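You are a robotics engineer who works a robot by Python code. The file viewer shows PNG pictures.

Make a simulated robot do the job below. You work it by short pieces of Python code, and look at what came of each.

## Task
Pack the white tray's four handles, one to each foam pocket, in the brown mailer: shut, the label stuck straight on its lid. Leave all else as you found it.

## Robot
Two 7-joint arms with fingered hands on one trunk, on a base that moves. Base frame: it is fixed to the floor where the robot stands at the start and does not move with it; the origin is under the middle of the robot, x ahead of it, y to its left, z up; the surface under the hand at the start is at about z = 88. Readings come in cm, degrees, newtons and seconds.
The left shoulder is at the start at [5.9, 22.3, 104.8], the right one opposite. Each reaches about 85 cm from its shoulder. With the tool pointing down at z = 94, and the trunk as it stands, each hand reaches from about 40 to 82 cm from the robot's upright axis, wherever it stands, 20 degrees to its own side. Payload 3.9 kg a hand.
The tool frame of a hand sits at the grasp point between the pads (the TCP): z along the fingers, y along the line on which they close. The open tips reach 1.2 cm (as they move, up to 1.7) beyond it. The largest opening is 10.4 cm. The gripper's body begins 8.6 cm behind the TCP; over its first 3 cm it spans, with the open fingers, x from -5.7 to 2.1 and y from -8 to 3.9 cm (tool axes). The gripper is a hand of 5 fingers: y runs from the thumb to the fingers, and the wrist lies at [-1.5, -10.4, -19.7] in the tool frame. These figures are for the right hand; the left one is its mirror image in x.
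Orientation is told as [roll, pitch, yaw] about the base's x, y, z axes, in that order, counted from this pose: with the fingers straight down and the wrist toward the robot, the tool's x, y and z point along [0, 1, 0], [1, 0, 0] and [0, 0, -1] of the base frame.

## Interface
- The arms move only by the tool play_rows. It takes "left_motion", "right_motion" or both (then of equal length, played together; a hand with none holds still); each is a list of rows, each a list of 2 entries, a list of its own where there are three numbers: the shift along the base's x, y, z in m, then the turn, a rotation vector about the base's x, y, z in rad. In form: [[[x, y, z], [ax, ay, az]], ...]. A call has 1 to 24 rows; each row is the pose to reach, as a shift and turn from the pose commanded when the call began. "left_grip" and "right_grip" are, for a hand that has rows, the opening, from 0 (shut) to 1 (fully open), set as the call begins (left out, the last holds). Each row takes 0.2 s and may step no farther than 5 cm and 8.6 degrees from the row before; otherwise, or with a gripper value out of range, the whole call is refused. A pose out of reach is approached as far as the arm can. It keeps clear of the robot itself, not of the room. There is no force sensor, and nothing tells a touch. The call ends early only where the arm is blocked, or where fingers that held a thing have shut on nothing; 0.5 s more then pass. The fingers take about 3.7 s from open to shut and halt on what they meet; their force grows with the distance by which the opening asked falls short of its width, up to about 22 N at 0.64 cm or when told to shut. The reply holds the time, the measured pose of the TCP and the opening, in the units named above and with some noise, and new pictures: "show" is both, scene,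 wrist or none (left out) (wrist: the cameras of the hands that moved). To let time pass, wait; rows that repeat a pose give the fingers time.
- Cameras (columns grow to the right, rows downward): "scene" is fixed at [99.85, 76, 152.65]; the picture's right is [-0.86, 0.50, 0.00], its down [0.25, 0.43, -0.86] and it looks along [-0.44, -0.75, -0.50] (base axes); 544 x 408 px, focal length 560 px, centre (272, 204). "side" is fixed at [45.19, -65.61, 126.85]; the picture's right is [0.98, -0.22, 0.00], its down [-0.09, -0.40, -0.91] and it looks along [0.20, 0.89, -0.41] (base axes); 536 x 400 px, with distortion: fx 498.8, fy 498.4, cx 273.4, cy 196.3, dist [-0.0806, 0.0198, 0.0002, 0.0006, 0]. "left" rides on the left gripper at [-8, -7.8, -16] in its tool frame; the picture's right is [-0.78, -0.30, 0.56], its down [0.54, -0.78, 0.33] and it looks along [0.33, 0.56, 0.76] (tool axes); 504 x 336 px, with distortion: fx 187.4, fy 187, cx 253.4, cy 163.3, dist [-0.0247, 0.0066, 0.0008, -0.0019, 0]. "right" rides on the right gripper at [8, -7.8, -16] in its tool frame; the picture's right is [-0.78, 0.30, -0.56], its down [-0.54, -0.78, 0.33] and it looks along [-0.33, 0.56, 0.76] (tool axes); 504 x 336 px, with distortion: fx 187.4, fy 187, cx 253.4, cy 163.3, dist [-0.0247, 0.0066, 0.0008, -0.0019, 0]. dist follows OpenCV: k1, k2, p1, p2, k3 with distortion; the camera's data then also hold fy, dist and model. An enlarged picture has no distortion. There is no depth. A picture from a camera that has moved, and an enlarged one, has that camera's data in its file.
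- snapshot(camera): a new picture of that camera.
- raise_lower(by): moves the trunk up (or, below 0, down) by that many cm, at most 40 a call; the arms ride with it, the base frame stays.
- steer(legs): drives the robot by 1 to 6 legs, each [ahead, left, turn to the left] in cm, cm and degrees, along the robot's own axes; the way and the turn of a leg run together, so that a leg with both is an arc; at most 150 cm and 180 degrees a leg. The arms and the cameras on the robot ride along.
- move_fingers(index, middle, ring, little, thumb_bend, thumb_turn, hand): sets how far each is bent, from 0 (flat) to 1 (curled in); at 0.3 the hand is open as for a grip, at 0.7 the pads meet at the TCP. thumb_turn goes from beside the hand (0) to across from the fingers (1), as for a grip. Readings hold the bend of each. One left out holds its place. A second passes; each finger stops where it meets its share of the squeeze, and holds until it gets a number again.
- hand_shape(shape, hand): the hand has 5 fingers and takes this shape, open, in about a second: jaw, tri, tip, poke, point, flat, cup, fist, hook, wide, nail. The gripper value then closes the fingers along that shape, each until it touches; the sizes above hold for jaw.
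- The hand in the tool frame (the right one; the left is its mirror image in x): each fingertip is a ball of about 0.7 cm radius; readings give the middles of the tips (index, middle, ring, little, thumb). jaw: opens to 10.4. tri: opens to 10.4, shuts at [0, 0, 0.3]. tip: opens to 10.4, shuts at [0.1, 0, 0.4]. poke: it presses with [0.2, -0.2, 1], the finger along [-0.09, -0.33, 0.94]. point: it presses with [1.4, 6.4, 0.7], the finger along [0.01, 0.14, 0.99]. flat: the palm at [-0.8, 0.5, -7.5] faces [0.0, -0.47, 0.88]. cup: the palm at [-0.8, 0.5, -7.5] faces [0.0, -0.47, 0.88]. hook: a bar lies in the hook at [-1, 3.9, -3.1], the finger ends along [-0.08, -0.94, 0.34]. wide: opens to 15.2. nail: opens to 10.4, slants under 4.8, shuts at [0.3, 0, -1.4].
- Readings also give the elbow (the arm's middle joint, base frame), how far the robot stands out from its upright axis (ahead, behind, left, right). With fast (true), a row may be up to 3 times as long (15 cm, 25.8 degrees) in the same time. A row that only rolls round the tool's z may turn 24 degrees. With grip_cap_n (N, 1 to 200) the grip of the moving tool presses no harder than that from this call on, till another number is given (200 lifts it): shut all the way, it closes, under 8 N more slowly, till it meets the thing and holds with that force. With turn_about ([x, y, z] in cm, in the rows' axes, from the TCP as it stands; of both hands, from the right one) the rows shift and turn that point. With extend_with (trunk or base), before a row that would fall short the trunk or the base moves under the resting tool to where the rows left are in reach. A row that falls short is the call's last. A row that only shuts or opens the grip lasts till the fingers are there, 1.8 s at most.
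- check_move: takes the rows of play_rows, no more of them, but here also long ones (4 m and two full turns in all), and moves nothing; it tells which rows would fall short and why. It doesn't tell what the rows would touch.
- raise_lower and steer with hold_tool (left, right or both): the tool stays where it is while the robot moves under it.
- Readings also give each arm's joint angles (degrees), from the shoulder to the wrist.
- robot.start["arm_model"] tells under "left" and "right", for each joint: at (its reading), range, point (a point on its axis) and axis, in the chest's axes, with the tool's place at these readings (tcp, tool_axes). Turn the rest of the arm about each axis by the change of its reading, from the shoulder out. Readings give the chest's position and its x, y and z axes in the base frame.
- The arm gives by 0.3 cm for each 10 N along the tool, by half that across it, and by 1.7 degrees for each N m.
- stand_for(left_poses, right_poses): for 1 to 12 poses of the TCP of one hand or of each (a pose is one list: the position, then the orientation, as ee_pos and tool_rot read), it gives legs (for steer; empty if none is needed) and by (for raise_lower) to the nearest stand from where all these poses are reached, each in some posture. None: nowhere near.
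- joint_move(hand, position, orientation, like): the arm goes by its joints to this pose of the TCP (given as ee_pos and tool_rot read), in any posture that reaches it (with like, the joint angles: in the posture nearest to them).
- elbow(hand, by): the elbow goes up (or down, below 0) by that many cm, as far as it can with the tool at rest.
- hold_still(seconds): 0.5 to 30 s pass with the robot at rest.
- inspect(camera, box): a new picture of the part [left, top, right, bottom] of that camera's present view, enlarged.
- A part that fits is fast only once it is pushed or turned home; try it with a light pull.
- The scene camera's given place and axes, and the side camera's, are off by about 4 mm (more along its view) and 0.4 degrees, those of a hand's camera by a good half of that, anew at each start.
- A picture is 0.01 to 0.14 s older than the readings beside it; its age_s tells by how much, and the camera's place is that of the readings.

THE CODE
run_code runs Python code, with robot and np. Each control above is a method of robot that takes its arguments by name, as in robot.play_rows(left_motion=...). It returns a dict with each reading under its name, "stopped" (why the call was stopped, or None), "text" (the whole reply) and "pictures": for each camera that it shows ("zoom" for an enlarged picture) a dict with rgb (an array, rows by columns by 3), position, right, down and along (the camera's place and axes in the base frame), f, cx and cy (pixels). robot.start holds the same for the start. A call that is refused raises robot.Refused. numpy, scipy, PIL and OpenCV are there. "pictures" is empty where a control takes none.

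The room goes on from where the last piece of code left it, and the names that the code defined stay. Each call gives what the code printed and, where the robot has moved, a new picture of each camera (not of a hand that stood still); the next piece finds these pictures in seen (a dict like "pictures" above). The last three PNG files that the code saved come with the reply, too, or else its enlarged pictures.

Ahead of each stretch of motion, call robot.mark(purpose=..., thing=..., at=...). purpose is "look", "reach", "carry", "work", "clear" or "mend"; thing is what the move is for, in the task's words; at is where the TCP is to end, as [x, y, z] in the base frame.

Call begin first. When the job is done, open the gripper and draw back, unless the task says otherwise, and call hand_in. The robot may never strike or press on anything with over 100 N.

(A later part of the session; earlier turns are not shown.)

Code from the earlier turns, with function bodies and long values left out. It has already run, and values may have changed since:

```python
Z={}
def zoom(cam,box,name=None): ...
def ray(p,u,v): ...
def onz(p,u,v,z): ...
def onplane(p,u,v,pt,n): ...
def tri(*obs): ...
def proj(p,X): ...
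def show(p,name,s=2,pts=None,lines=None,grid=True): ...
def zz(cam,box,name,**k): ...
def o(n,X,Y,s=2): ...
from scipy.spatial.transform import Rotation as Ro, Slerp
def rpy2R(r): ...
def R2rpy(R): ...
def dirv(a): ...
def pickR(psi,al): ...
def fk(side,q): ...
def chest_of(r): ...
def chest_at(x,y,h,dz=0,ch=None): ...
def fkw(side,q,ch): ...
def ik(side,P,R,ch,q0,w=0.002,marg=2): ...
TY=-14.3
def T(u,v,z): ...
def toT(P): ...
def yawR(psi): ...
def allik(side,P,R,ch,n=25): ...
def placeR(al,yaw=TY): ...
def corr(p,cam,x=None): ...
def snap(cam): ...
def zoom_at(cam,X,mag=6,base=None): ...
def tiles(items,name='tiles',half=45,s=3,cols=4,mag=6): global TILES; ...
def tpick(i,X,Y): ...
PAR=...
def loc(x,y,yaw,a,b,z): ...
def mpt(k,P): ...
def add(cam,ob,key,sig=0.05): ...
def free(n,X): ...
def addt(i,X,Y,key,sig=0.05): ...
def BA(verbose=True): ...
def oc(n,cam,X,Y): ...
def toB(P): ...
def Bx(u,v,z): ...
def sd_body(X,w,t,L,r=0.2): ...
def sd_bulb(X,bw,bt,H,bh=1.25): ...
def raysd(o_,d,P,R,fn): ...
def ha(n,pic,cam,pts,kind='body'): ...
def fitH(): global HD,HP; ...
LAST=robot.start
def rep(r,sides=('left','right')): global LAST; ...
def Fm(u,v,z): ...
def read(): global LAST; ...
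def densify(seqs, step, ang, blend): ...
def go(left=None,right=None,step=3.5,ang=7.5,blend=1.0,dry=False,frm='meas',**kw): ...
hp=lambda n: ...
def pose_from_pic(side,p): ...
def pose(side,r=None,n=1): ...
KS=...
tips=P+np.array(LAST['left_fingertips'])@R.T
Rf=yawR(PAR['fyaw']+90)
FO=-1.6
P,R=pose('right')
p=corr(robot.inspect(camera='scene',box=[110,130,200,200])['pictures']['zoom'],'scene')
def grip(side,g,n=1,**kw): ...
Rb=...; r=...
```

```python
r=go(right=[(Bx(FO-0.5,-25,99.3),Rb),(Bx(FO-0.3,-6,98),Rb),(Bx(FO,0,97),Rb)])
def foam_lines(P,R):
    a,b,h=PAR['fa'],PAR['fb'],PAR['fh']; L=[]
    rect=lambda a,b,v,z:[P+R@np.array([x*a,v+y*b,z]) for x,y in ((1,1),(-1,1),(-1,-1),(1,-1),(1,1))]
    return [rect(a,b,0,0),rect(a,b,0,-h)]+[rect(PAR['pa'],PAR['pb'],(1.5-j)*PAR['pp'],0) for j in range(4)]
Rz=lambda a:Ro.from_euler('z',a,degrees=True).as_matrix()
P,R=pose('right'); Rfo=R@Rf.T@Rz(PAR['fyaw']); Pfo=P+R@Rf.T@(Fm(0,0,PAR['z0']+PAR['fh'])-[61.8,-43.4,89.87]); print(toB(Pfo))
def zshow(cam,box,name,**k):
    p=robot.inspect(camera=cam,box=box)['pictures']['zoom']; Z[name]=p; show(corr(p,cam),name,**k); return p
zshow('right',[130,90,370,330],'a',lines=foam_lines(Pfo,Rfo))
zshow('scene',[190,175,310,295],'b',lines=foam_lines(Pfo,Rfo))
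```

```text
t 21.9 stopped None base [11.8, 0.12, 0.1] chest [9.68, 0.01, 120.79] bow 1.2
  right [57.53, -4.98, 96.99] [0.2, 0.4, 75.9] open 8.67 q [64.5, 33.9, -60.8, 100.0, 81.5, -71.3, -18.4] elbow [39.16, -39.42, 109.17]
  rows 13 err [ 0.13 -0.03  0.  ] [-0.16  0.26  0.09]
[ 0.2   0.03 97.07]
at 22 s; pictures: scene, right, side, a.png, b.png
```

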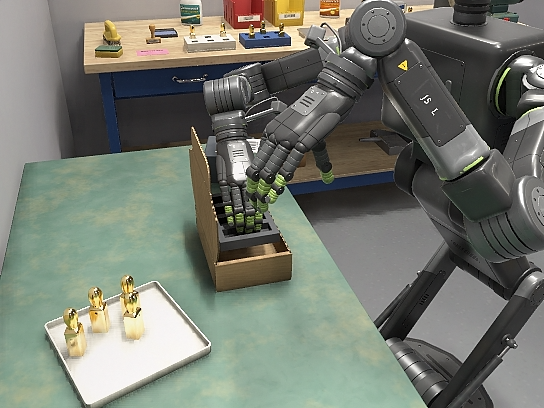

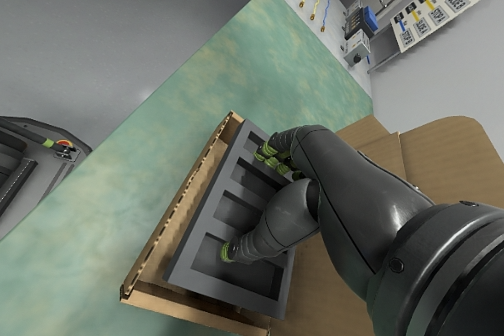

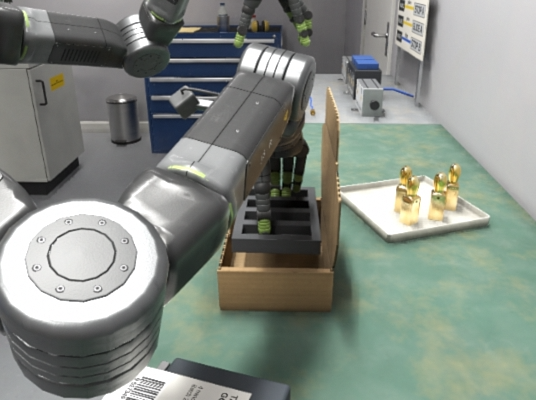

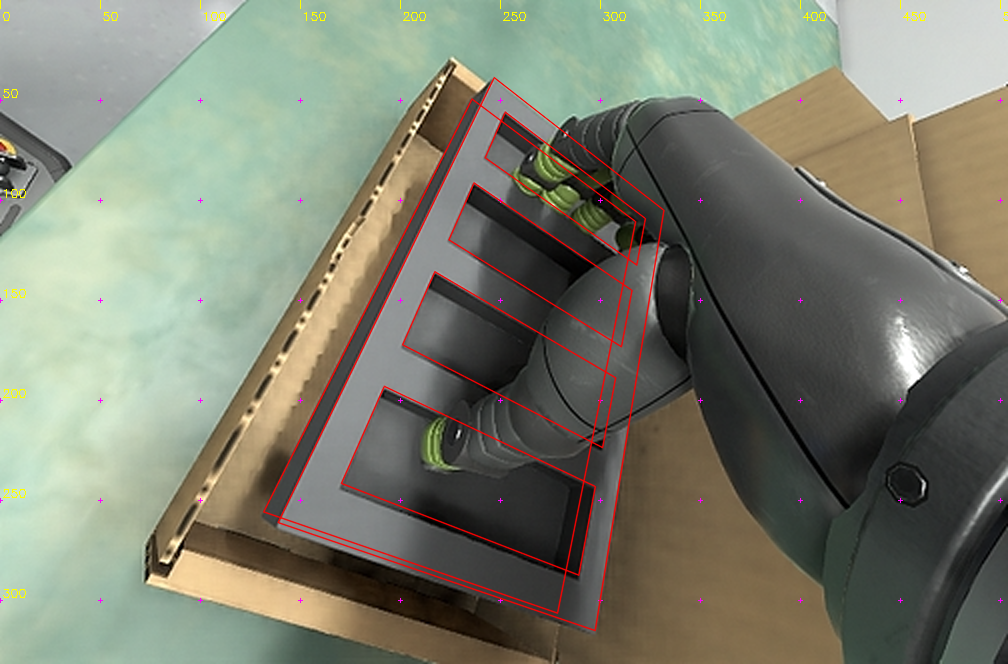

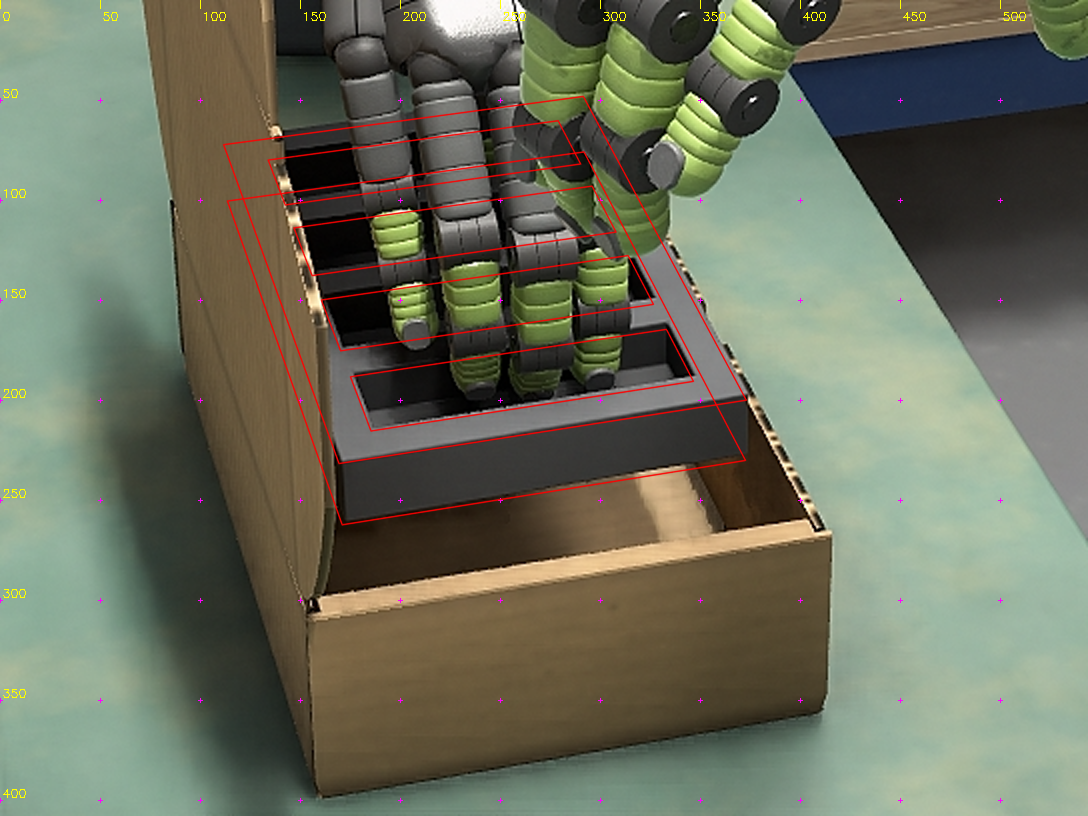

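```python
robot.mark(purpose='reach',thing='first handle',at=[93.4,6.2,92.0])
r=rep(robot.hand_shape(shape='tip',hand='left'),['left']); print(r['left_fingertips'],r['left_bend'])
r=grip('left',0.38)
def tipsW(side,r=None):
    P,R=pose(side); return P+np.array((r or LAST)[side+'_fingertips'])@R.T
zshow('side',[225,0,325,70],'a',pts=tipsW('left'))
zshow('left',[140,110,320,290],'b',pts=tipsW('left'))
zshow('scene',[230,80,370,220],'c',pts=tipsW('left'))
```

```text
t 22.8 stopped None base [11.8, 0.12, 0.1] chest [9.67, 0.01, 120.79] bow 1.2
  left [63.97, 20.51, 116.53] [0.0, 0.1, 0.1] open 9.77 q [74.5, 31.9, -34.6, 101.7, 48.0, -112.4, 38.9] elbow [40.87, 38.73, 114.09]
[[0.01, 5.78, 0.13], [0.85, -0.23, -4.48], [2.59, -0.72, -5.2], [3.68, -0.93, -5.58], [0.01, -5.95, 0.24]] [0.31, 0.92, 0.93, 0.93, 0.3, 0.97]
t 25.4 stopped None base [11.8, 0.12, 0.1] chest [9.67, 0.01, 120.79] bow 1.2
  left [63.81, 20.6, 116.62] [0.0, 0.1, 0.0] open 3.96 q [74.6, 31.9, -34.5, 102.0, 48.1, -112.7, 39.0] elbow [40.87, 38.73, 114.09]
  tips [[0.03, 2.65, 0.4], [0.88, -0.39, -4.78], [2.49, -0.64, -5.5], [3.6, -0.95, -6.26], [0.04, -2.8, 0.32]] [0.55, 0.93, 0.95, 0.96, 0.54, 1.0]
at 25 s; pictures: scene, left, side, a.png, b.png, c.png
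```

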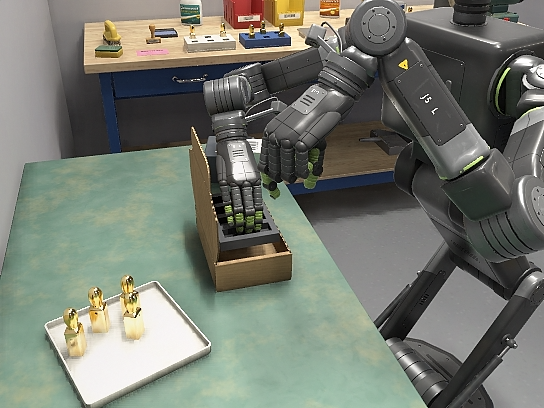

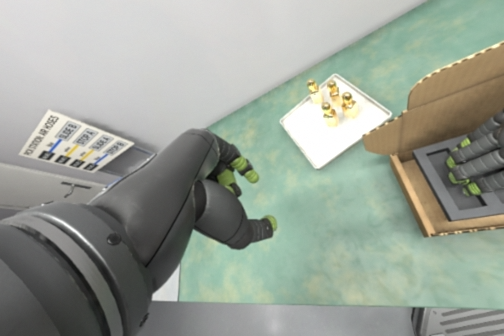

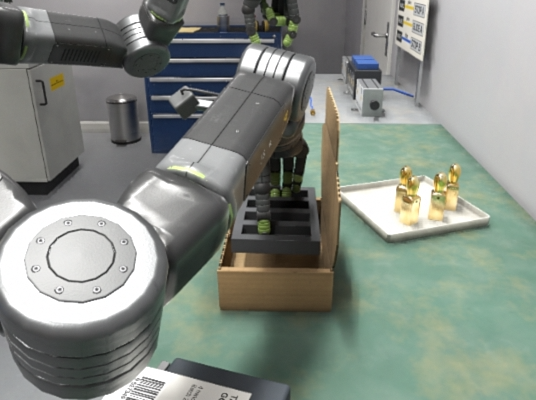

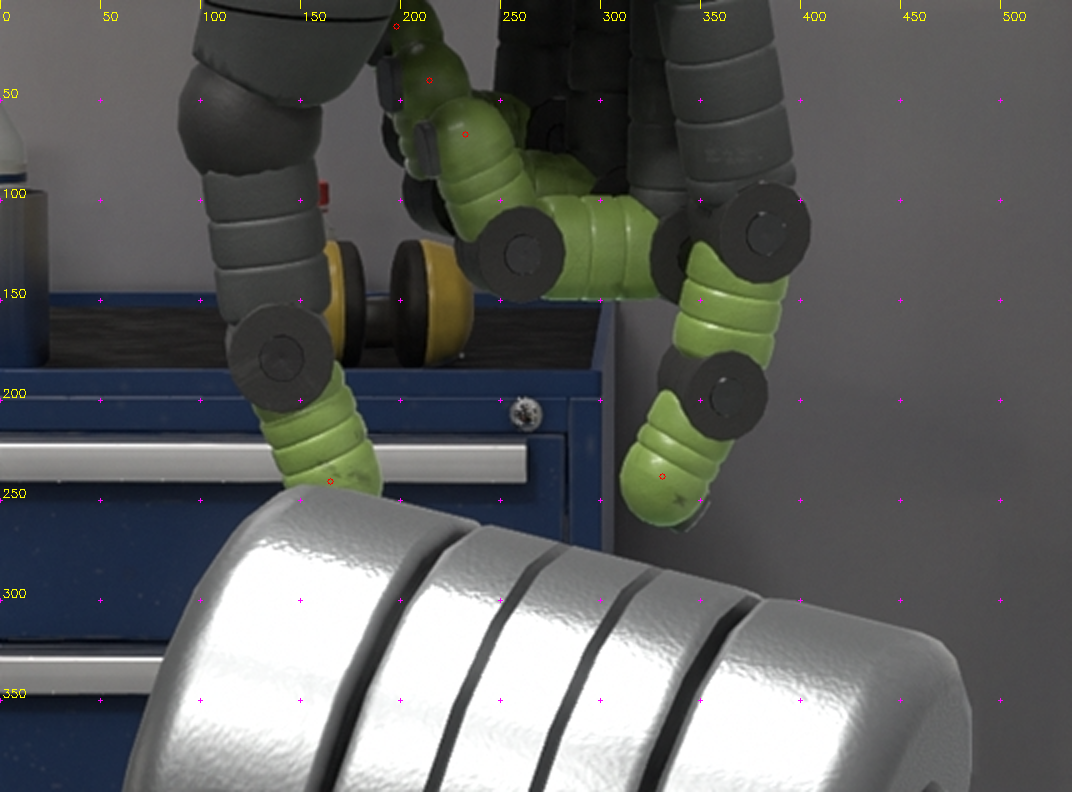

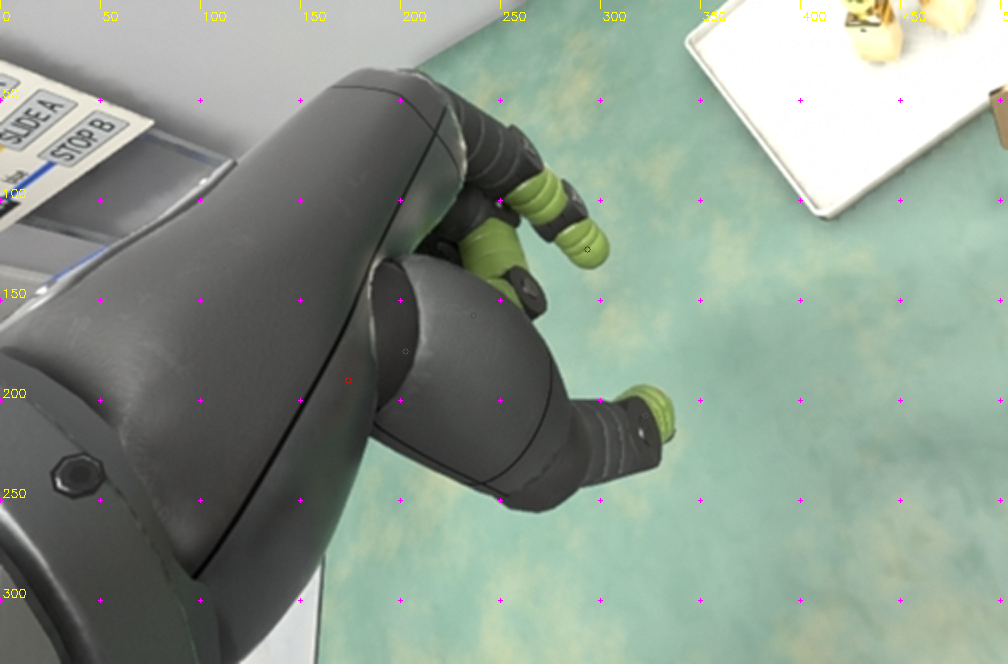

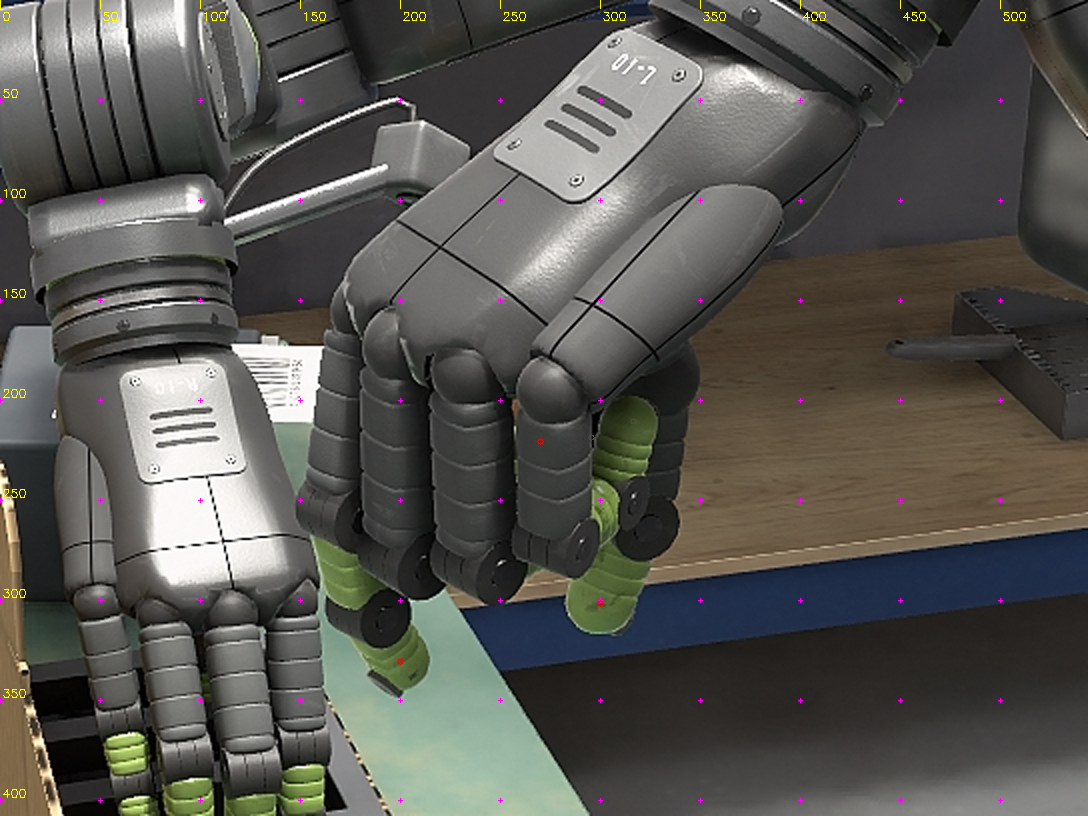

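```python
robot.mark(purpose='carry',thing='foam',at=[float(x) for x in Bx(0.3+FO,0.1,90.15)])
r=go(right=[(Bx(FO+0.1,0.1,92),Rb),(Bx(FO+0.3,0.1,90.17),Rb)],step=[2.0,0.9]); print(r['right_fingertips'])
robot.mark(purpose='clear',thing='foam',at=[52.2,-12,105])
r=grip('right',1.0)
AL=48
WL=[([65,28,113],pickR(5,14)),([66.5,38,108.5],pickR(11,32)),([68,47,104],pickR(16.5,AL))]
WR=[(Bx(FO+0.2,0.1,95),Rb),(Bx(FO-1,-1,100),Rb),([52.2,-12,105],Rb)]
go(left=WL,right=WR,dry=True)
zshow('right',[130,90,370,330],'a')
```

```text
t 27.1 stopped None base [11.8, 0.12, 0.1] chest [9.56, 0.02, 120.83] bow 1.1
  right [57.43, -4.92, 90.11] [0.3, 0.4, 75.9] open 8.66 q [58.6, 33.8, -64.3, 96.9, 77.8, -64.3, -22.9] elbow [37.91, -38.87, 106.44]
  rows 6 err [-0.28 -0.08  0.09] [-0.11  0.29  0.15]
[[0.57, 5.07, 0.44], [-1.16, 5.11, 0.43], [-2.72, 5.12, 0.0], [-4.24, 4.69, -1.4], [0.02, -5.3, 0.3]]
t 28.6 stopped None base [11.8, 0.12, 0.1] chest [9.56, 0.02, 120.83] bow 1.1
  right [57.46, -4.92, 90.08] [0.3, 0.4, 75.9] open 9.58 q [58.6, 33.7, -64.3, 96.8, 77.8, -64.4, -23.0] elbow [37.91, -38.87, 106.44]
  tips [[0.71, 5.87, 0.24], [-1.06, 5.89, 0.35], [-2.81, 5.97, 0.04], [-4.32, 5.61, -1.78], [-0.06, -5.95, 0.05]] [0.31, 0.3, 0.3, 0.32, 0.34, 0.97]
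10 rows: every row is in reach
left fingertips at the last pose, as now bent (base frame): [[70.6, 47.5, 103.9], [66.5, 50.8, 106.6], [65.7, 52.4, 106.0], [65.2, 53.5, 105.6], [65.4, 46.0, 103.9]]
right fingertips at the last pose, as now bent (base frame): [[53.1, -6.3, 104.6], [54.8, -6.7, 104.5], [56.5, -7.0, 105.0], [57.8, -7.7, 106.8], [50.8, -17.9, 104.8]]
at 29 s; pictures: scene, right, side, a.png
```

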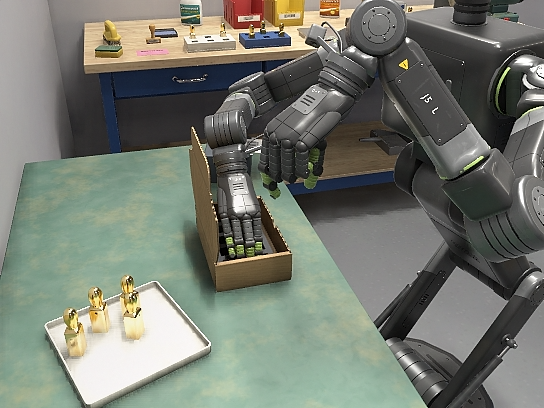

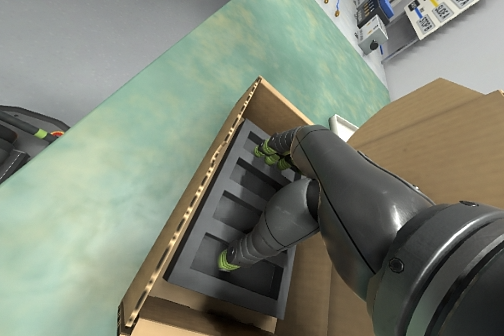

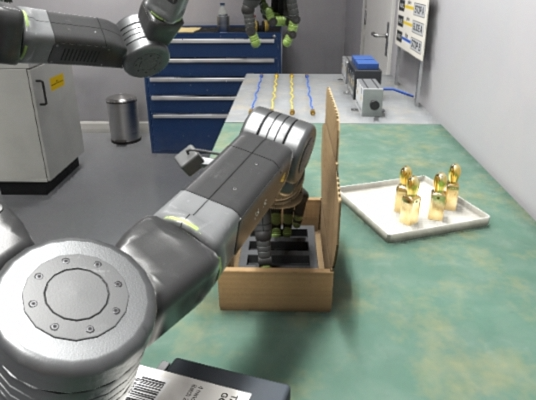

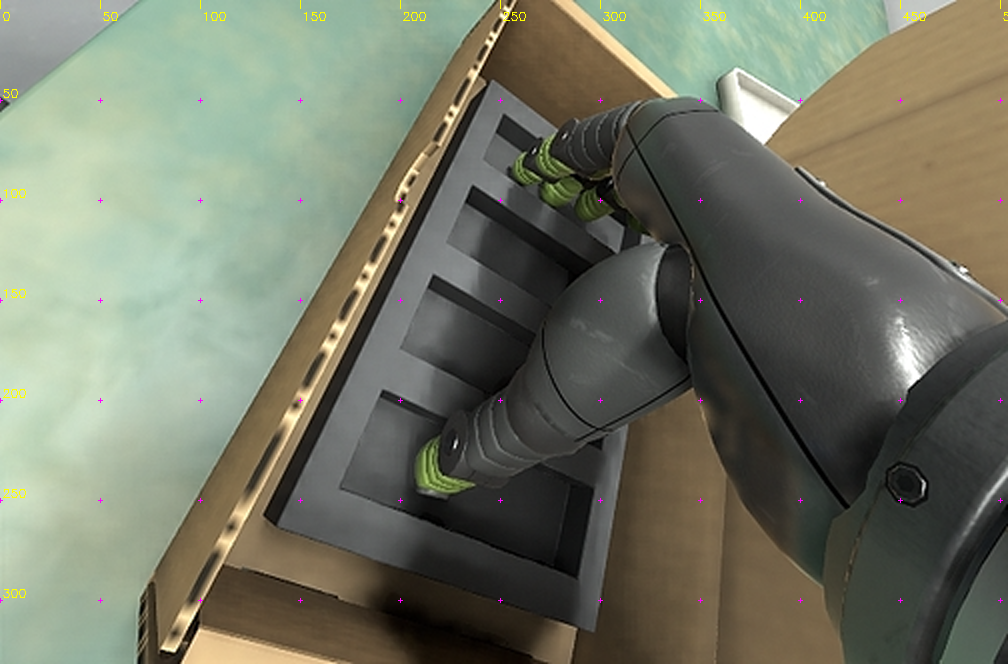

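```python
r=go(left=WL,right=WR)
x,y,h=r['robot x, y, heading']; CHR=(chest_of(r)[0]-[x,y,0],chest_of(r)[1])
b=T(16.3,24,0); H2=TY-32; print(b,H2)
ch=chest_at(b[0],b[1],H2,0,CHR)
for s in ('left','right'):
    p,R,pts=fkw(s,r[s+'_joint angles'],ch); print(s,toT(p),toT(pts[[1,3,5]]))
q=r['left_joint angles']
for P,R in (([93.3,6.2,92],pickR(-29,AL)),([83.5,2.6,92],pickR(-63,AL)),(T(75,36,102),pickR(-40,30)),(T(58,30,102),Ro.from_matrix([pickR(-29,AL),placeR(AL)]).mean([1,2]).as_matrix()),(T(59.5,15.5,91.3),placeR(AL)),(T(59.5,3.5,91.3),placeR(AL))):
    q,e=ik('left',np.array(P),R,ch,q); print(q,round(e,2),toT(fkw('left',q,ch)[2][3]))
PAR.update(gx=Bx(.3,.1,0)[0],gy=Bx(.3,.1,0)[1],gyaw=-14.1,gz=90.2)
KS=[('scene',('box','LF','i')),('scene',('box','RF','i')),('scene',('box','LB','i')),('right',('box','LF','i')),('right',('box','RF','i')),('right',('box','LB','i'))]+[('right',('foam2',)+k) for k in ((1,1),(-1,1),(-1,-1))]+[('scene',('foam2',-1,-1)),('scene',('pock2',1,-1,1)),('scene',('pock2',1,1,1))]
tiles([(c,str(k),mpt(k,PAR)) for c,k in KS],half=67,s=2)
```

```text
t 34.5 stopped None base [11.8, 0.12, 0.1] chest [9.5, 0.27, 120.85] bow 1.1
  left [68.05, 47.05, 104.08] [-48.0, -0.1, 16.4] open 3.96 q [38.4, 53.1, -0.5, 67.8, 84.6, -70.5, 15.5] elbow [26.86, 48.73, 106.72]
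  right [52.3, -12.1, 105.06] [-0.4, 0.1, 75.8] open 9.58 q [67.8, 48.0, -52.8, 113.8, 92.7, -77.9, -15.6] elbow [35.05, -45.63, 112.81]
  rows 10 err [ 0.   -0.02  0.08] [ 0.04 -0.08 -0.06]
  rows 10 err [ 0.24  0.03 -0.06] [-0.14 -0.36  0.06]
[21.72 19.23  0.  ] -46.3
left [ 88.75  34.27 104.32] [[ 29.42  42.3  120.78]
 [ 54.76  57.33 106.33]
 [ 82.88  52.15 116.4 ]]
right [ 44.09  -7.61 105.04] [[  5.8    4.46 120.83]
 [ 11.89 -26.8  112.89]
 [ 37.49 -15.77 124.79]]
[ 32.63  42.89  -2.95  62.    81.37 -58.44   7.54] 0.0 [ 53.33  53.55 101.31]
[ 42.63  37.14  -8.82  52.95  89.51 -82.42 -16.  ] 0.0 [ 55.83  48.82 102.42]
[ 14.66  45.97  24.34 104.16  69.83 -90.27  18.02] 0.0 [48.13 59.03 99.64]
[ -3.69  49.4   21.3  142.    63.4  -79.23 -12.32] 4.26 [42.96 63.7  99.9 ]
[  8.02  27.11 -27.45 134.84   8.09 -75.66 -30.12] 0.0 [41.44 51.39 91.63]
[ 21.36   9.7  -37.8  117.14  -1.76 -78.04 -29.67] 0.0 [42.54 39.15 90.87]
at 38 s; pictures: scene, right, left, side, tiles.png
```

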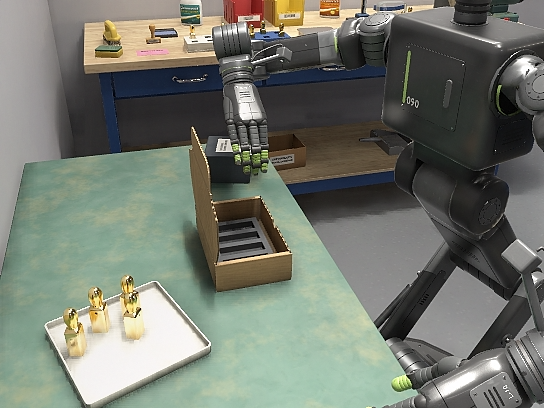

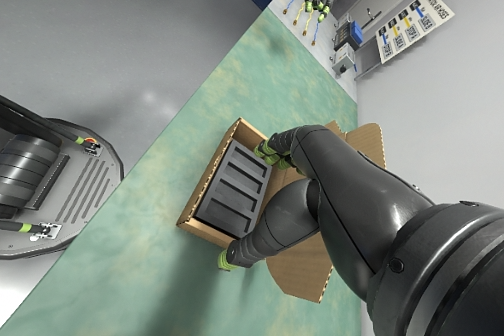

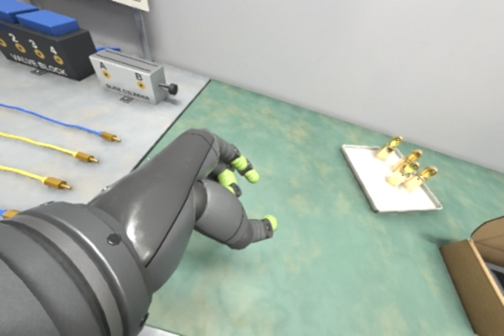

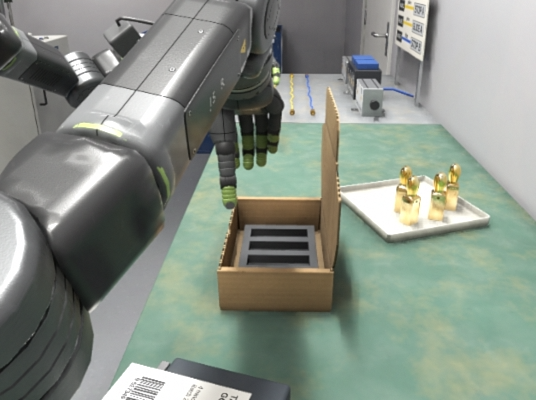

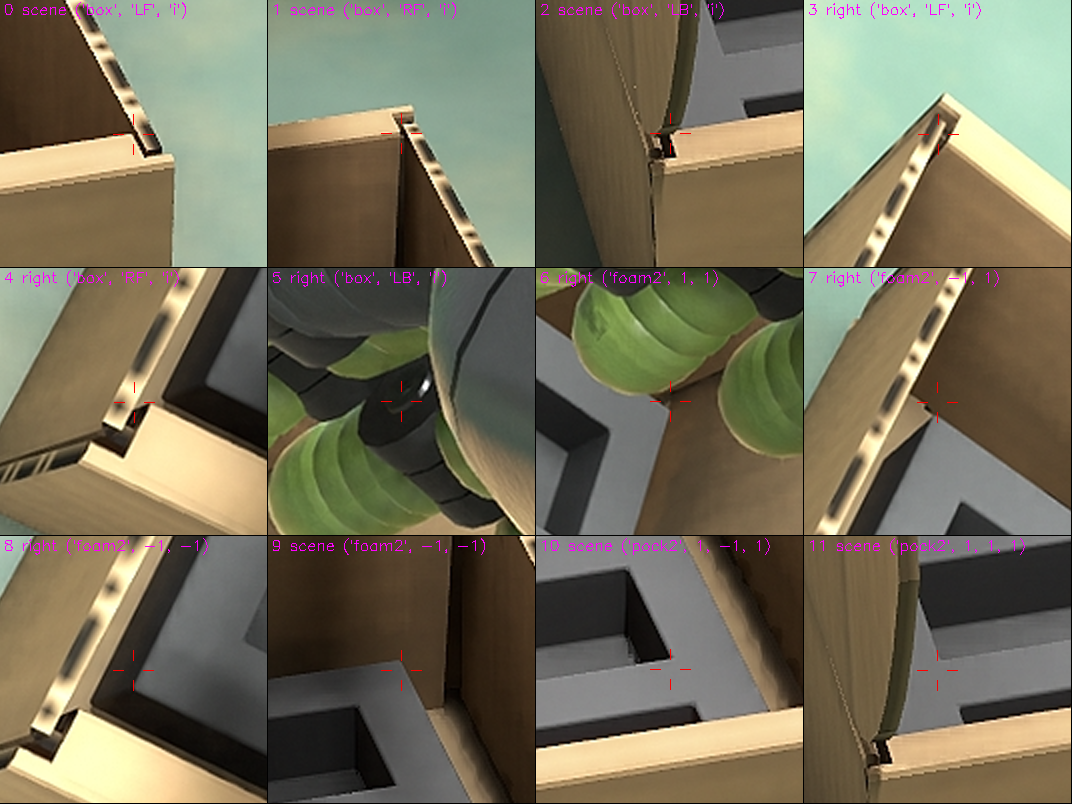

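```python
def jac(side,q,ch):
    p,R,_=fkw(side,q,ch); J=np.zeros((6,7))
    for i in range(7):
        d=np.array(q,float); d[i]+=0.01; p2,R2,_=fkw(side,d,ch)
        J[:,i]=np.r_[p2-p,Ro.from_matrix(R2@R.T).as_rotvec()*30]/0.01
    return p,R,J
def sim(side,q,rows,ch):
    q=np.array(q,float); out=[]
    p0,R0_,_=fkw(side,q,ch)
    for P,R in rows:
        sl=Slerp([0,1],Ro.from_matrix([R0_,R]))
        for t in (0.34,0.67,1,1):
            p,Rq,J=jac(side,q,ch); e=np.r_[p0+(P-p0)*t-p,Ro.from_matrix(sl(t).as_matrix()@Rq.T).as_rotvec()*30]
            q=q+J.T@np.linalg.solve(J@J.T+1e-5*np.eye(6),e)
        p0,R0_=P,R; out.append(q.copy())
    return np.array(out)
def rows_of(start,W,step=3.5,ang=7.5,blend=1): return densify([[start]+[(np.array(P,float),R) for P,R in W]],step,ang,blend)[0]
chn=chest_of(LAST)
print(sim('left',[74.6,31.9,-34.5,102,48.1,-112.7,39],rows_of((np.array([63.9,20.5,116.5]),yawR(0)),WL),chn)[-1],LAST['left_joint angles'])
print(sim('right',[61.4,63.3,-47.3,71.1,107.6,-88.6,-71.3],rows_of((np.array([59.2,-41.7,99]),Rf),[(Bx(FO-0.5,-25,99.3),Rb),(Bx(FO-0.3,-6,98),Rb),(Bx(FO,0,97),Rb)]),chn)[-1],[64.5,33.9,-60.8,100,81.5,-71.3,-18.4])
print(sim('right',[73.7,57.5,-49.9,58.3,105.0,-97.4,-73.2],rows_of((np.array([62.1,-43.4,104]),Rf),[([61.87,-43.53,89.87],Rf)]),chn)[-1],[57.3,55.3,-48.6,55.0,104.5,-84.6,-84.5])
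b=T(14.3,31,0); ch=chest_at(b[0],b[1],H2,0,CHR)
def showsim(side,Q,ch,every=2):
    for q in list(Q[::every])+[Q[-1]]:
        p,R,pts=fkw(side,q,ch); print(q.round(0),'tcp',toT(p).round(0),'elb',toT(pts[3]).round(0),'wr',toT(pts[5]).round(0))
for q0 in (LAST['left_joint angles'],[55,65,-50,68,130,-55,0]):
    p,R,_=fkw('left',LAST['left_joint angles'],ch); q,e=ik('left',p,R,ch,q0); print('start',q,toT(fkw('left',q,ch)[2][3]))
    W=[([93.3,6.2,92],pickR(-29,AL)),([93.3,6.2,102],pickR(-29,AL)),(T(72,35,102),pickR(-72,20)),(T(58,32,100),yawR(TY-90)),(T(58.5,15.5,98),placeR(AL)),(T(59.5,15.5,91.3),placeR(AL))]
    showsim('left',sim('left',q,rows_of((p,R),W),ch),ch,3)
```

```text
[ 38.86  47.32   7.43  67.72  76.36 -75.9   14.65] [38.4, 53.1, -0.5, 67.8, 84.6, -70.5, 15.5]
[ 64.25  33.92 -60.79  99.52  81.64 -70.8  -19.08] [64.5, 33.9, -60.8, 100, 81.5, -71.3, -18.4]
[ 59.04  54.72 -51.16  52.31 105.79 -84.72 -85.99] [57.3, 55.3, -48.6, 55.0, 104.5, -84.6, -84.5]
start [ 38.4  53.1  -0.5  67.8  84.6 -70.5  15.5] [ 52.76  64.33 106.33]
[ 38.  52.  -1.  67.  84. -69.  15.] tcp [ 87.  40. 103.] elb [ 53.  64. 106.] wr [ 81.  58. 115.]
[ 40.  42.  -7.  61.  78. -60.  13.] tcp [88. 33. 96.] elb [ 53.  59. 103.] wr [ 82.  51. 108.]
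[ 45.  38. -10.  60.  74. -59.  16.] tcp [89. 29. 97.] elb [ 54.  56. 103.] wr [ 83.  47. 109.]
[ 46.  44. -11.  69.  76. -68.  16.] tcp [ 85.  30. 102.] elb [ 55.  59. 105.] wr [ 81.  48. 115.]
[ 41.  50. -11.  82.  82. -78.   5.] tcp [ 78.  33. 102.] elb [ 53.  62. 106.] wr [ 77.  49. 118.]
[ 35.  56. -11.  97.  86. -84.  -4.] tcp [ 71.  35. 102.] elb [ 52.  66. 106.] wr [ 72.  48. 120.]
[ 28.  58. -11. 115.  86. -83. -11.] tcp [ 63.  33. 101.] elb [ 50.  67. 106.] wr [ 64.  44. 120.]
[ 32.  53. -21. 129.  70. -83. -11.] tcp [ 58.  28. 100.] elb [ 51.  65. 104.] wr [ 56.  39. 119.]
[ 39.  38. -40. 132.  34. -86.  -8.] tcp [58. 20. 99.] elb [ 53.  56. 101.] wr [ 49.  30. 116.]
[ 35.  33. -52. 125.  11. -77.  -9.] tcp [59. 16. 93.] elb [50. 54. 98.] wr [ 47.  26. 109.]
[ 34.  33. -53. 123.   9. -74.  -8.] tcp [59. 16. 91.] elb [50. 55. 98.] wr [ 47.  26. 107.]
start [ 58.38  72.01 -52.07  67.79 119.94 -48.53   9.99] [ 52.51  69.79 115.52]
[ 58.  70. -53.  67. 119. -47.  10.] tcp [ 87.  40. 103.] elb [ 53.  69. 115.] wr [ 81.  58. 115.]
[ 56.  59. -56.  61. 115. -39.  10.] tcp [88. 33. 96.] elb [ 55.  64. 111.] wr [ 82.  51. 108.]
[ 61.  55. -59.  60. 111. -38.  15.] tcp [89. 29. 97.] elb [ 56.  62. 111.] wr [ 83.  47. 109.]
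[ 66.  61. -60.  69. 108. -46.  15.] tcp [ 85.  30. 102.] elb [ 56.  64. 114.] wr [ 81.  48. 115.]
[ 65.  68. -60.  82. 108. -54.   3.] tcp [ 78.  33. 102.] elb [ 54.  68. 116.] wr [ 77.  49. 118.]
[ 65.  74. -60.  97. 106. -60.  -7.] tcp [ 71.  35. 102.] elb [ 52.  70. 117.] wr [ 72.  48. 120.]
[ 64.  77. -61. 115. 100. -58. -12.] tcp [ 63.  33. 101.] elb [ 51.  72. 118.] wr [ 64.  44. 120.]
[ 65.  71. -64. 129.  77. -59.  -4.] tcp [ 58.  28. 100.] elb [ 53.  69. 116.] wr [ 56.  39. 119.]
[ 65.  51. -71. 132.  39. -71.  12.] tcp [58. 20. 99.] elb [ 57.  59. 112.] wr [ 49.  30. 116.]
[ 59.  41. -80. 125.  15. -72.  14.] tcp [59. 16. 93.] elb [ 57.  55. 107.] wr [ 47.  26. 109.]
[ 57.  41. -80. 123.  12. -70.  15.] tcp [59. 16. 91.] elb [ 57.  55. 107.] wr [ 47.  26. 107.]
at 38 s; pictures: none, as the robot has not moved
```

```python
def leg_to(xt,yt,ht):
    x,y,h=LAST['robot x, y, heading']; th=ht-h
    d=Rz(-(h+th/2))@np.array([xt-x,yt-y,0])/np.sinc(np.radians(th/2)/np.pi)
    return [float(d[0]),float(d[1]),float(th)]
L=leg_to(b[0],b[1],H2); print(L)
robot.mark(purpose='reach',thing='first handle',at=[93.4,6.2,92.0])
r=rep(robot.steer(legs=[L]))
r=rep(robot.elbow(hand='left',by=8),['left'])
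fitH()
```

```text
[-1.4572029572165919, 28.8651550242791, -46.4]
t 41.1 stopped None base [21.49, 26.06, -46.2] chest [20.14, 28.32, 120.87] bow 1.1
  left [94.51, 18.23, 104.18] [-47.9, 0.2, -30.0] open 3.96 q [38.6, 53.1, -0.6, 67.7, 84.6, -70.5, 15.6] elbow [66.89, 48.74, 106.59]
  right [40.77, -11.15, 105.06] [-0.3, 0.1, 28.9] open 9.58 q [67.8, 48.0, -52.9, 113.9, 92.5, -77.8, -15.0] elbow [4.68, -21.86, 112.92]
t 42.9 stopped None base [21.5, 26.06, -46.2] chest [20.08, 28.27, 121.09] bow 1.1
  left [94.54, 18.28, 104.12] [-47.9, 0.1, -30.0] open 3.96 q [52.4, 70.1, -42.2, 67.7, 114.8, -51.0, 11.7] elbow [68.16, 54.11, 114.41]
[ 1.23  1.08 88.38  8.43  1.1   1.  ] {'A': array([93.42,  6.18, 60.45]), 'B': array([ 88.88,   3.07, -30.52]), 'C': array([83.57,  2.59, 26.98]), 'D': array([84.49,  7.12, 47.62])} 0.025222170905701797 0.0810521870355715
at 43 s; pictures: scene, right, left, side
```

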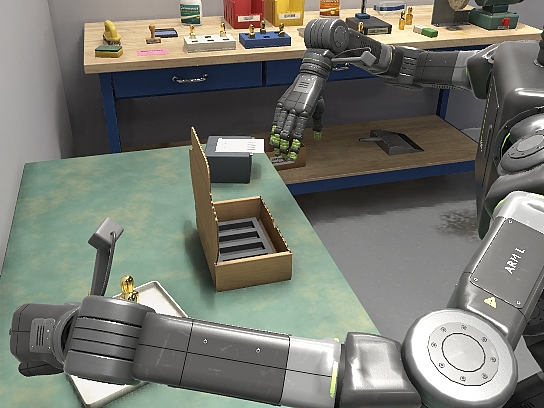

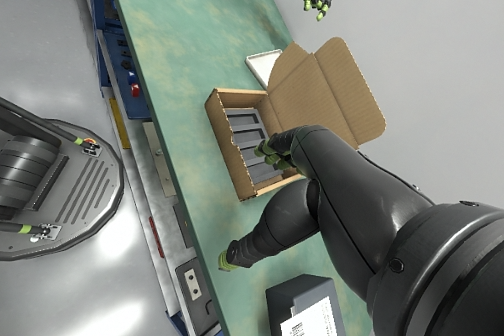

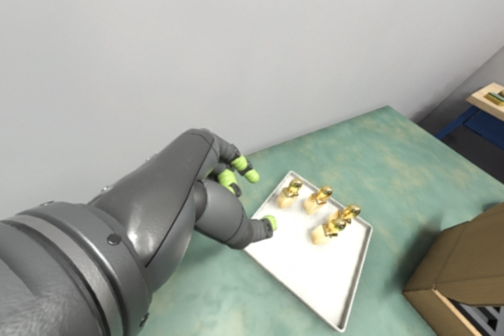

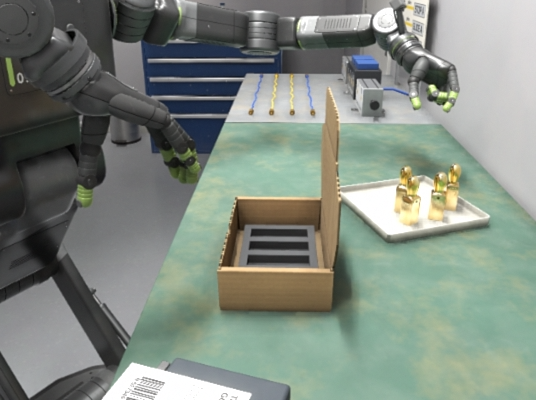

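```python
KS=[('scene',('pock2',3,-1,-1)),('scene',('pock2',1,-1,1)),('scene',('pock2',1,1,1)),('scene',('pock2',0,1,-1)),
('side',('foam2',1,1)),('side',('foam2',-1,1)),('side',('pock2',2,1,1)),('side',('pock2',2,-1,1)),
('right',('foam2',-1,1)),('left',('box','LB','i')),('side',('box','RF','i')),('side',('box','RB','i'))]+[('left',('free','h'+n)) for n in 'ABCD']
tiles([(c,str(k),mpt(k,PAR)) for c,k in KS],half=67,s=2)
def hlines(P,R):
    w,t,zb,H,bw,bt=HD; L=[]
    for z in (0,4.55): L.append([[x*w,y*t,z] for x,y in ((1,1),(-1,1),(-1,-1),(1,-1),(1,1))])
    for x,y in ((1,1),(-1,1),(-1,-1),(1,-1)): L.append([[x*w,y*t,0],[x*w,y*t,4.55]])
    a=np.linspace(-1.9,1.9,11)
    L.append(np.stack([bw*np.sin(a),0*a,H-1.25+1.25*np.cos(a)],1)); L.append(np.stack([0*a,bt*np.sin(a),H-1.25+1.25*np.cos(a)],1))
    return [P+np.array(l)@R.T for l in L]
def hpose(n): return np.r_[HP[n][:2],HD[2]],Rz(HP[n][2])
zshow('left',[240,160,375,250],'a',lines=sum([hlines(*hpose(n)) for n in 'ABCD'],[]))
zshow('side',[385,45,475,115],'b',pts=tipsW('left'))
```

```text
at 50 s; pictures: tiles.png, a.png, b.png
```

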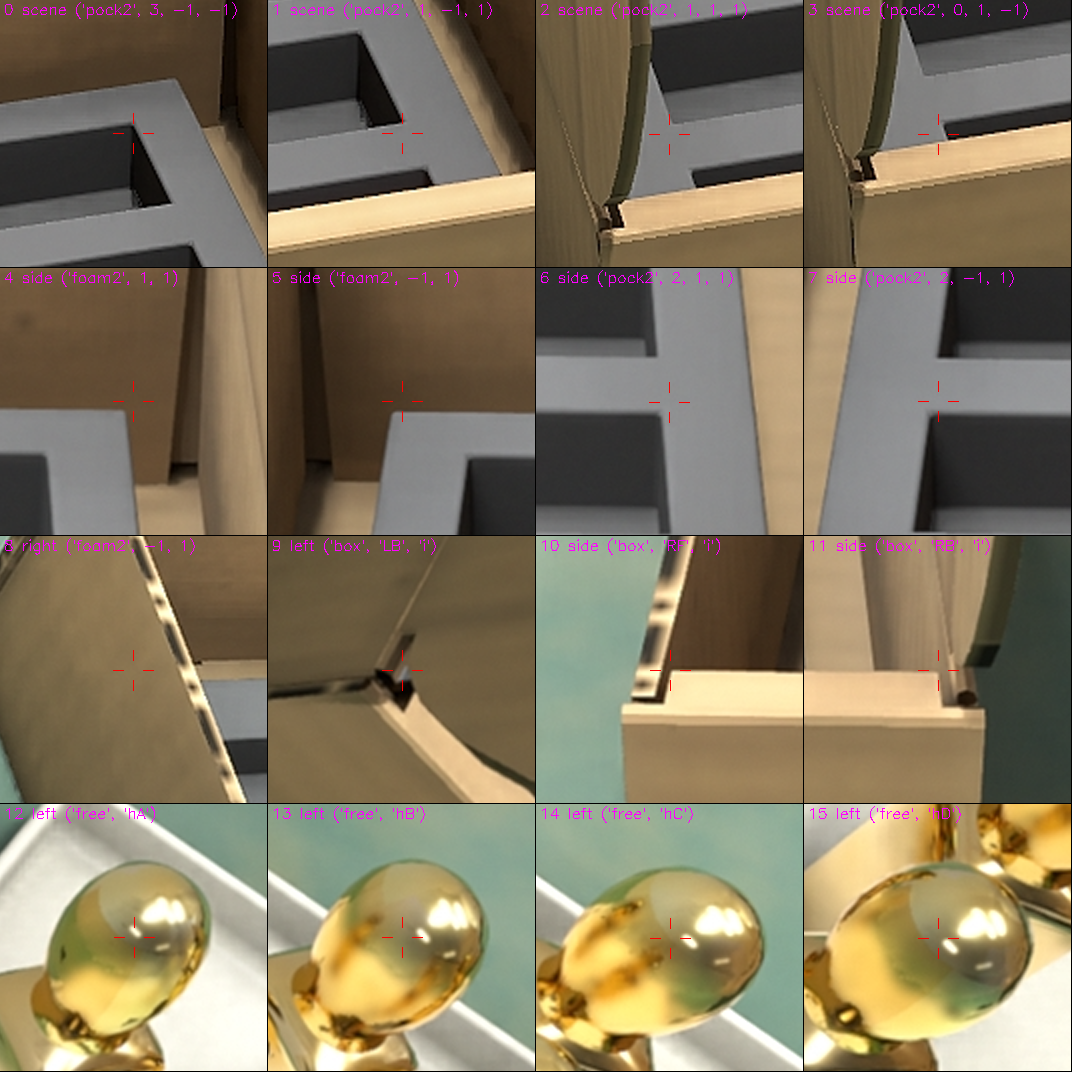

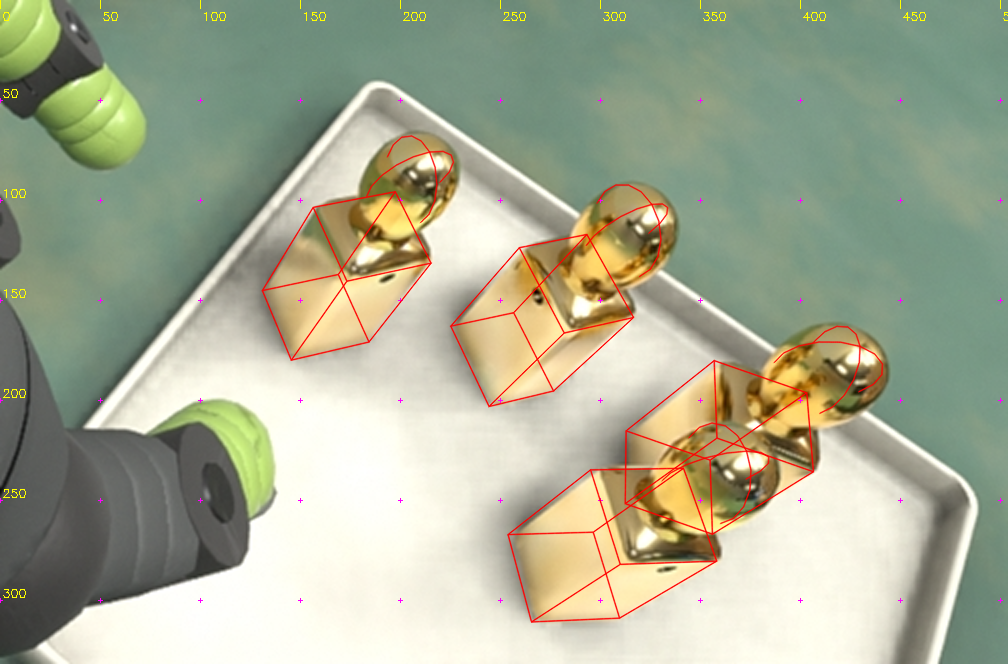

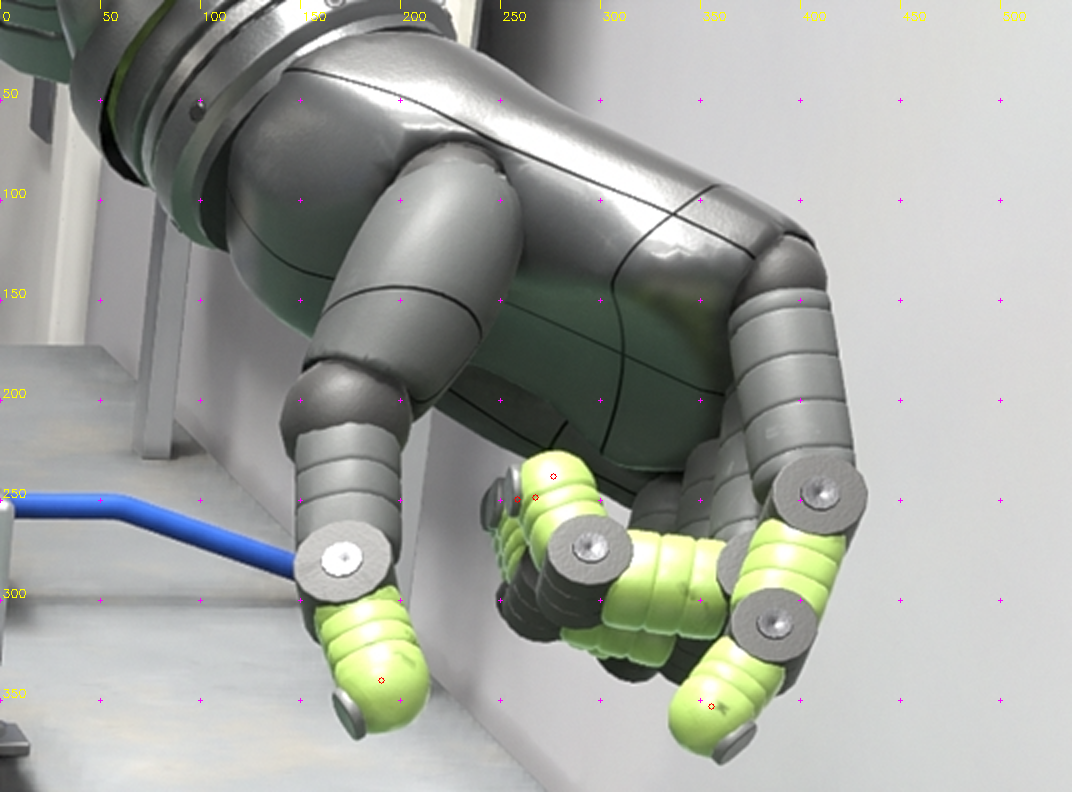

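```python
for i,X,Y in [(0,134,126),(1,403,124),(2,670,123),(3,944,123),(4,125,409),(5,394,412),(6,662,412),(7,931,415)]: addt(i,X,Y,KS[i][1],0.03)
BA(); print(toB([PAR['gx'],PAR['gy'],PAR['gz']]))
TIP=np.array([0.03,-0.04,0.36]); GH=3.5
PSI={'A':HP['A'][2]-90,'B':HP['B'][2],'C':HP['C'][2]-90,'D':HP['D'][2]-90}
def grasp_pose(n,yo=0,no=0.45):
    R=pickR(PSI[n],AL); X=np.r_[HP[n][:2],HD[2]+GH]+no*dirv(PSI[n]+90)
    return X-R@(TIP+[0,yo,0]),R
P,R=grasp_pose('A'); Pr,Rr=pose('right')
robot.mark(purpose='reach',thing='first handle',at=[float(x) for x in P])
WL=[(P-R[:,2]*7,R),(P-R[:,2]*3,R),(P,R)]; WR=[(T(40,-8,105.5),Rr),(T(38.5,-14,106),Rr),(T(38,-16,106),Rr)]
go(left=WL,right=WR,dry=True)
r=go(left=WL,right=WR,step=[3,2.5,1.2])
zshow('left',[215,135,350,245],'a',lines=hlines(*hpose('A')))
zshow('side',[400,140,500,225],'b',pts=tipsW('left'))
```

```text
scene [ 0.33  0.25 -0.28 -0.17  0.05 -0.48] [0.21 0.2  0.26 0.07 0.09 0.08]
side [ 0.01 -0.14 -0.12 -0.04 -0.07  0.15] [0.12 0.18 0.15 0.12 0.11 0.1 ]
left [-0.07 -0.15 -0.35 -0.09 -0.22  0.14] [0.13 0.12 0.16 0.13 0.16 0.13]
right [-0.04  0.04  0.57 -0.26  0.12  0.05] [0.11 0.08 0.15 0.08 0.1  0.08]
bx=58.97(0.06), by=-5.19(0.06), byaw=-14.17(0.11), ba=7.03(0.03), bb=10.96(0.04), bzt=93.97(0.16), bai=6.64(0.02), bbi=10.11(0.04), bab=6.91(0.03), z0=88.00(0.16), fx=63.41(0.04), fy=-43.79(0.04), fyaw=-14.56(0.11), fa=5.47(0.01), fb=8.57(0.03), fh=1.93(0.03), pa=4.37(0.01), pb=1.33(0.02), pp=3.99(0.02), lx=43.02(0.07), ly=-36.10(0.07), lyaw=-30.71(0.24), la=5.71(0.02), lb=3.81(0.04), lz=95.50(0.16), hAX=93.38(0.10), hAY=6.21(0.11), hAZ=95.67(0.18), hBX=88.87(0.09), hBY=3.09(0.10), hBZ=95.59(0.18), hCX=83.57(0.09), hCY=2.60(0.10), hCZ=95.69(0.17), hDX=84.44(0.09), hDY=7.06(0.10), hDZ=95.72(0.17), gx=59.13(0.06), gy=-5.41(0.07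), gyaw=-13.93(0.15), gz=90.20(0.16)
rms 0.3759740735078799 [(14, 'right', ('box', 'RF', 'o'), 1.5), (104, 'scene', ('pock2', 1, 1, 1), 1.4), (105, 'scene', ('pock2', 0, 1, -1), 1.3), (81, 'left', ('box', 'LB', 'i'), 1.1), (16, 'left', ('box', 'LF', 'o'), 1.0)]
[ 0.21 -0.17 90.2 ]
7 rows: every row is in reach
left fingertips at the last pose, as now bent (base frame): [[96.0, 5.3, 91.8], [95.6, 10.6, 94.6], [96.1, 12.2, 93.9], [96.6, 13.4, 93.6], [91.4, 8.0, 91.9]]
right fingertips at the last pose, as now bent (base frame): [[37.7, -21.7, 105.7], [38.5, -23.2, 105.6], [39.5, -24.6, 106.0], [39.8, -26.1, 107.8], [27.6, -28.0, 105.9]]
t 55.8 stopped None base [21.5, 26.06, -46.2] chest [19.98, 28.13, 120.95] bow 1.1
  left [93.94, 6.86, 91.99] [-48.0, 0.1, -29.7] open 3.96 q [52.5, 50.1, -47.2, 53.2, 109.0, -40.6, 6.0] elbow [69.12, 44.02, 107.98]
  right [32.81, -25.19, 105.92] [-0.3, 0.0, 28.9] open 9.58 q [65.4, 59.7, -45.4, 96.1, 104.4, -85.6, -41.9] elbow [-1.79, -21.06, 114.24]
  rows 10 err [ 0.12 -0.08 -0.04] [-0.05  0.03 -0.1 ]
  rows 10 err [0.04 0.04 0.07] [ 0.16 -0.02  0.04]
at 57 s; pictures: scene, right, left, side, a.png, b.png
```

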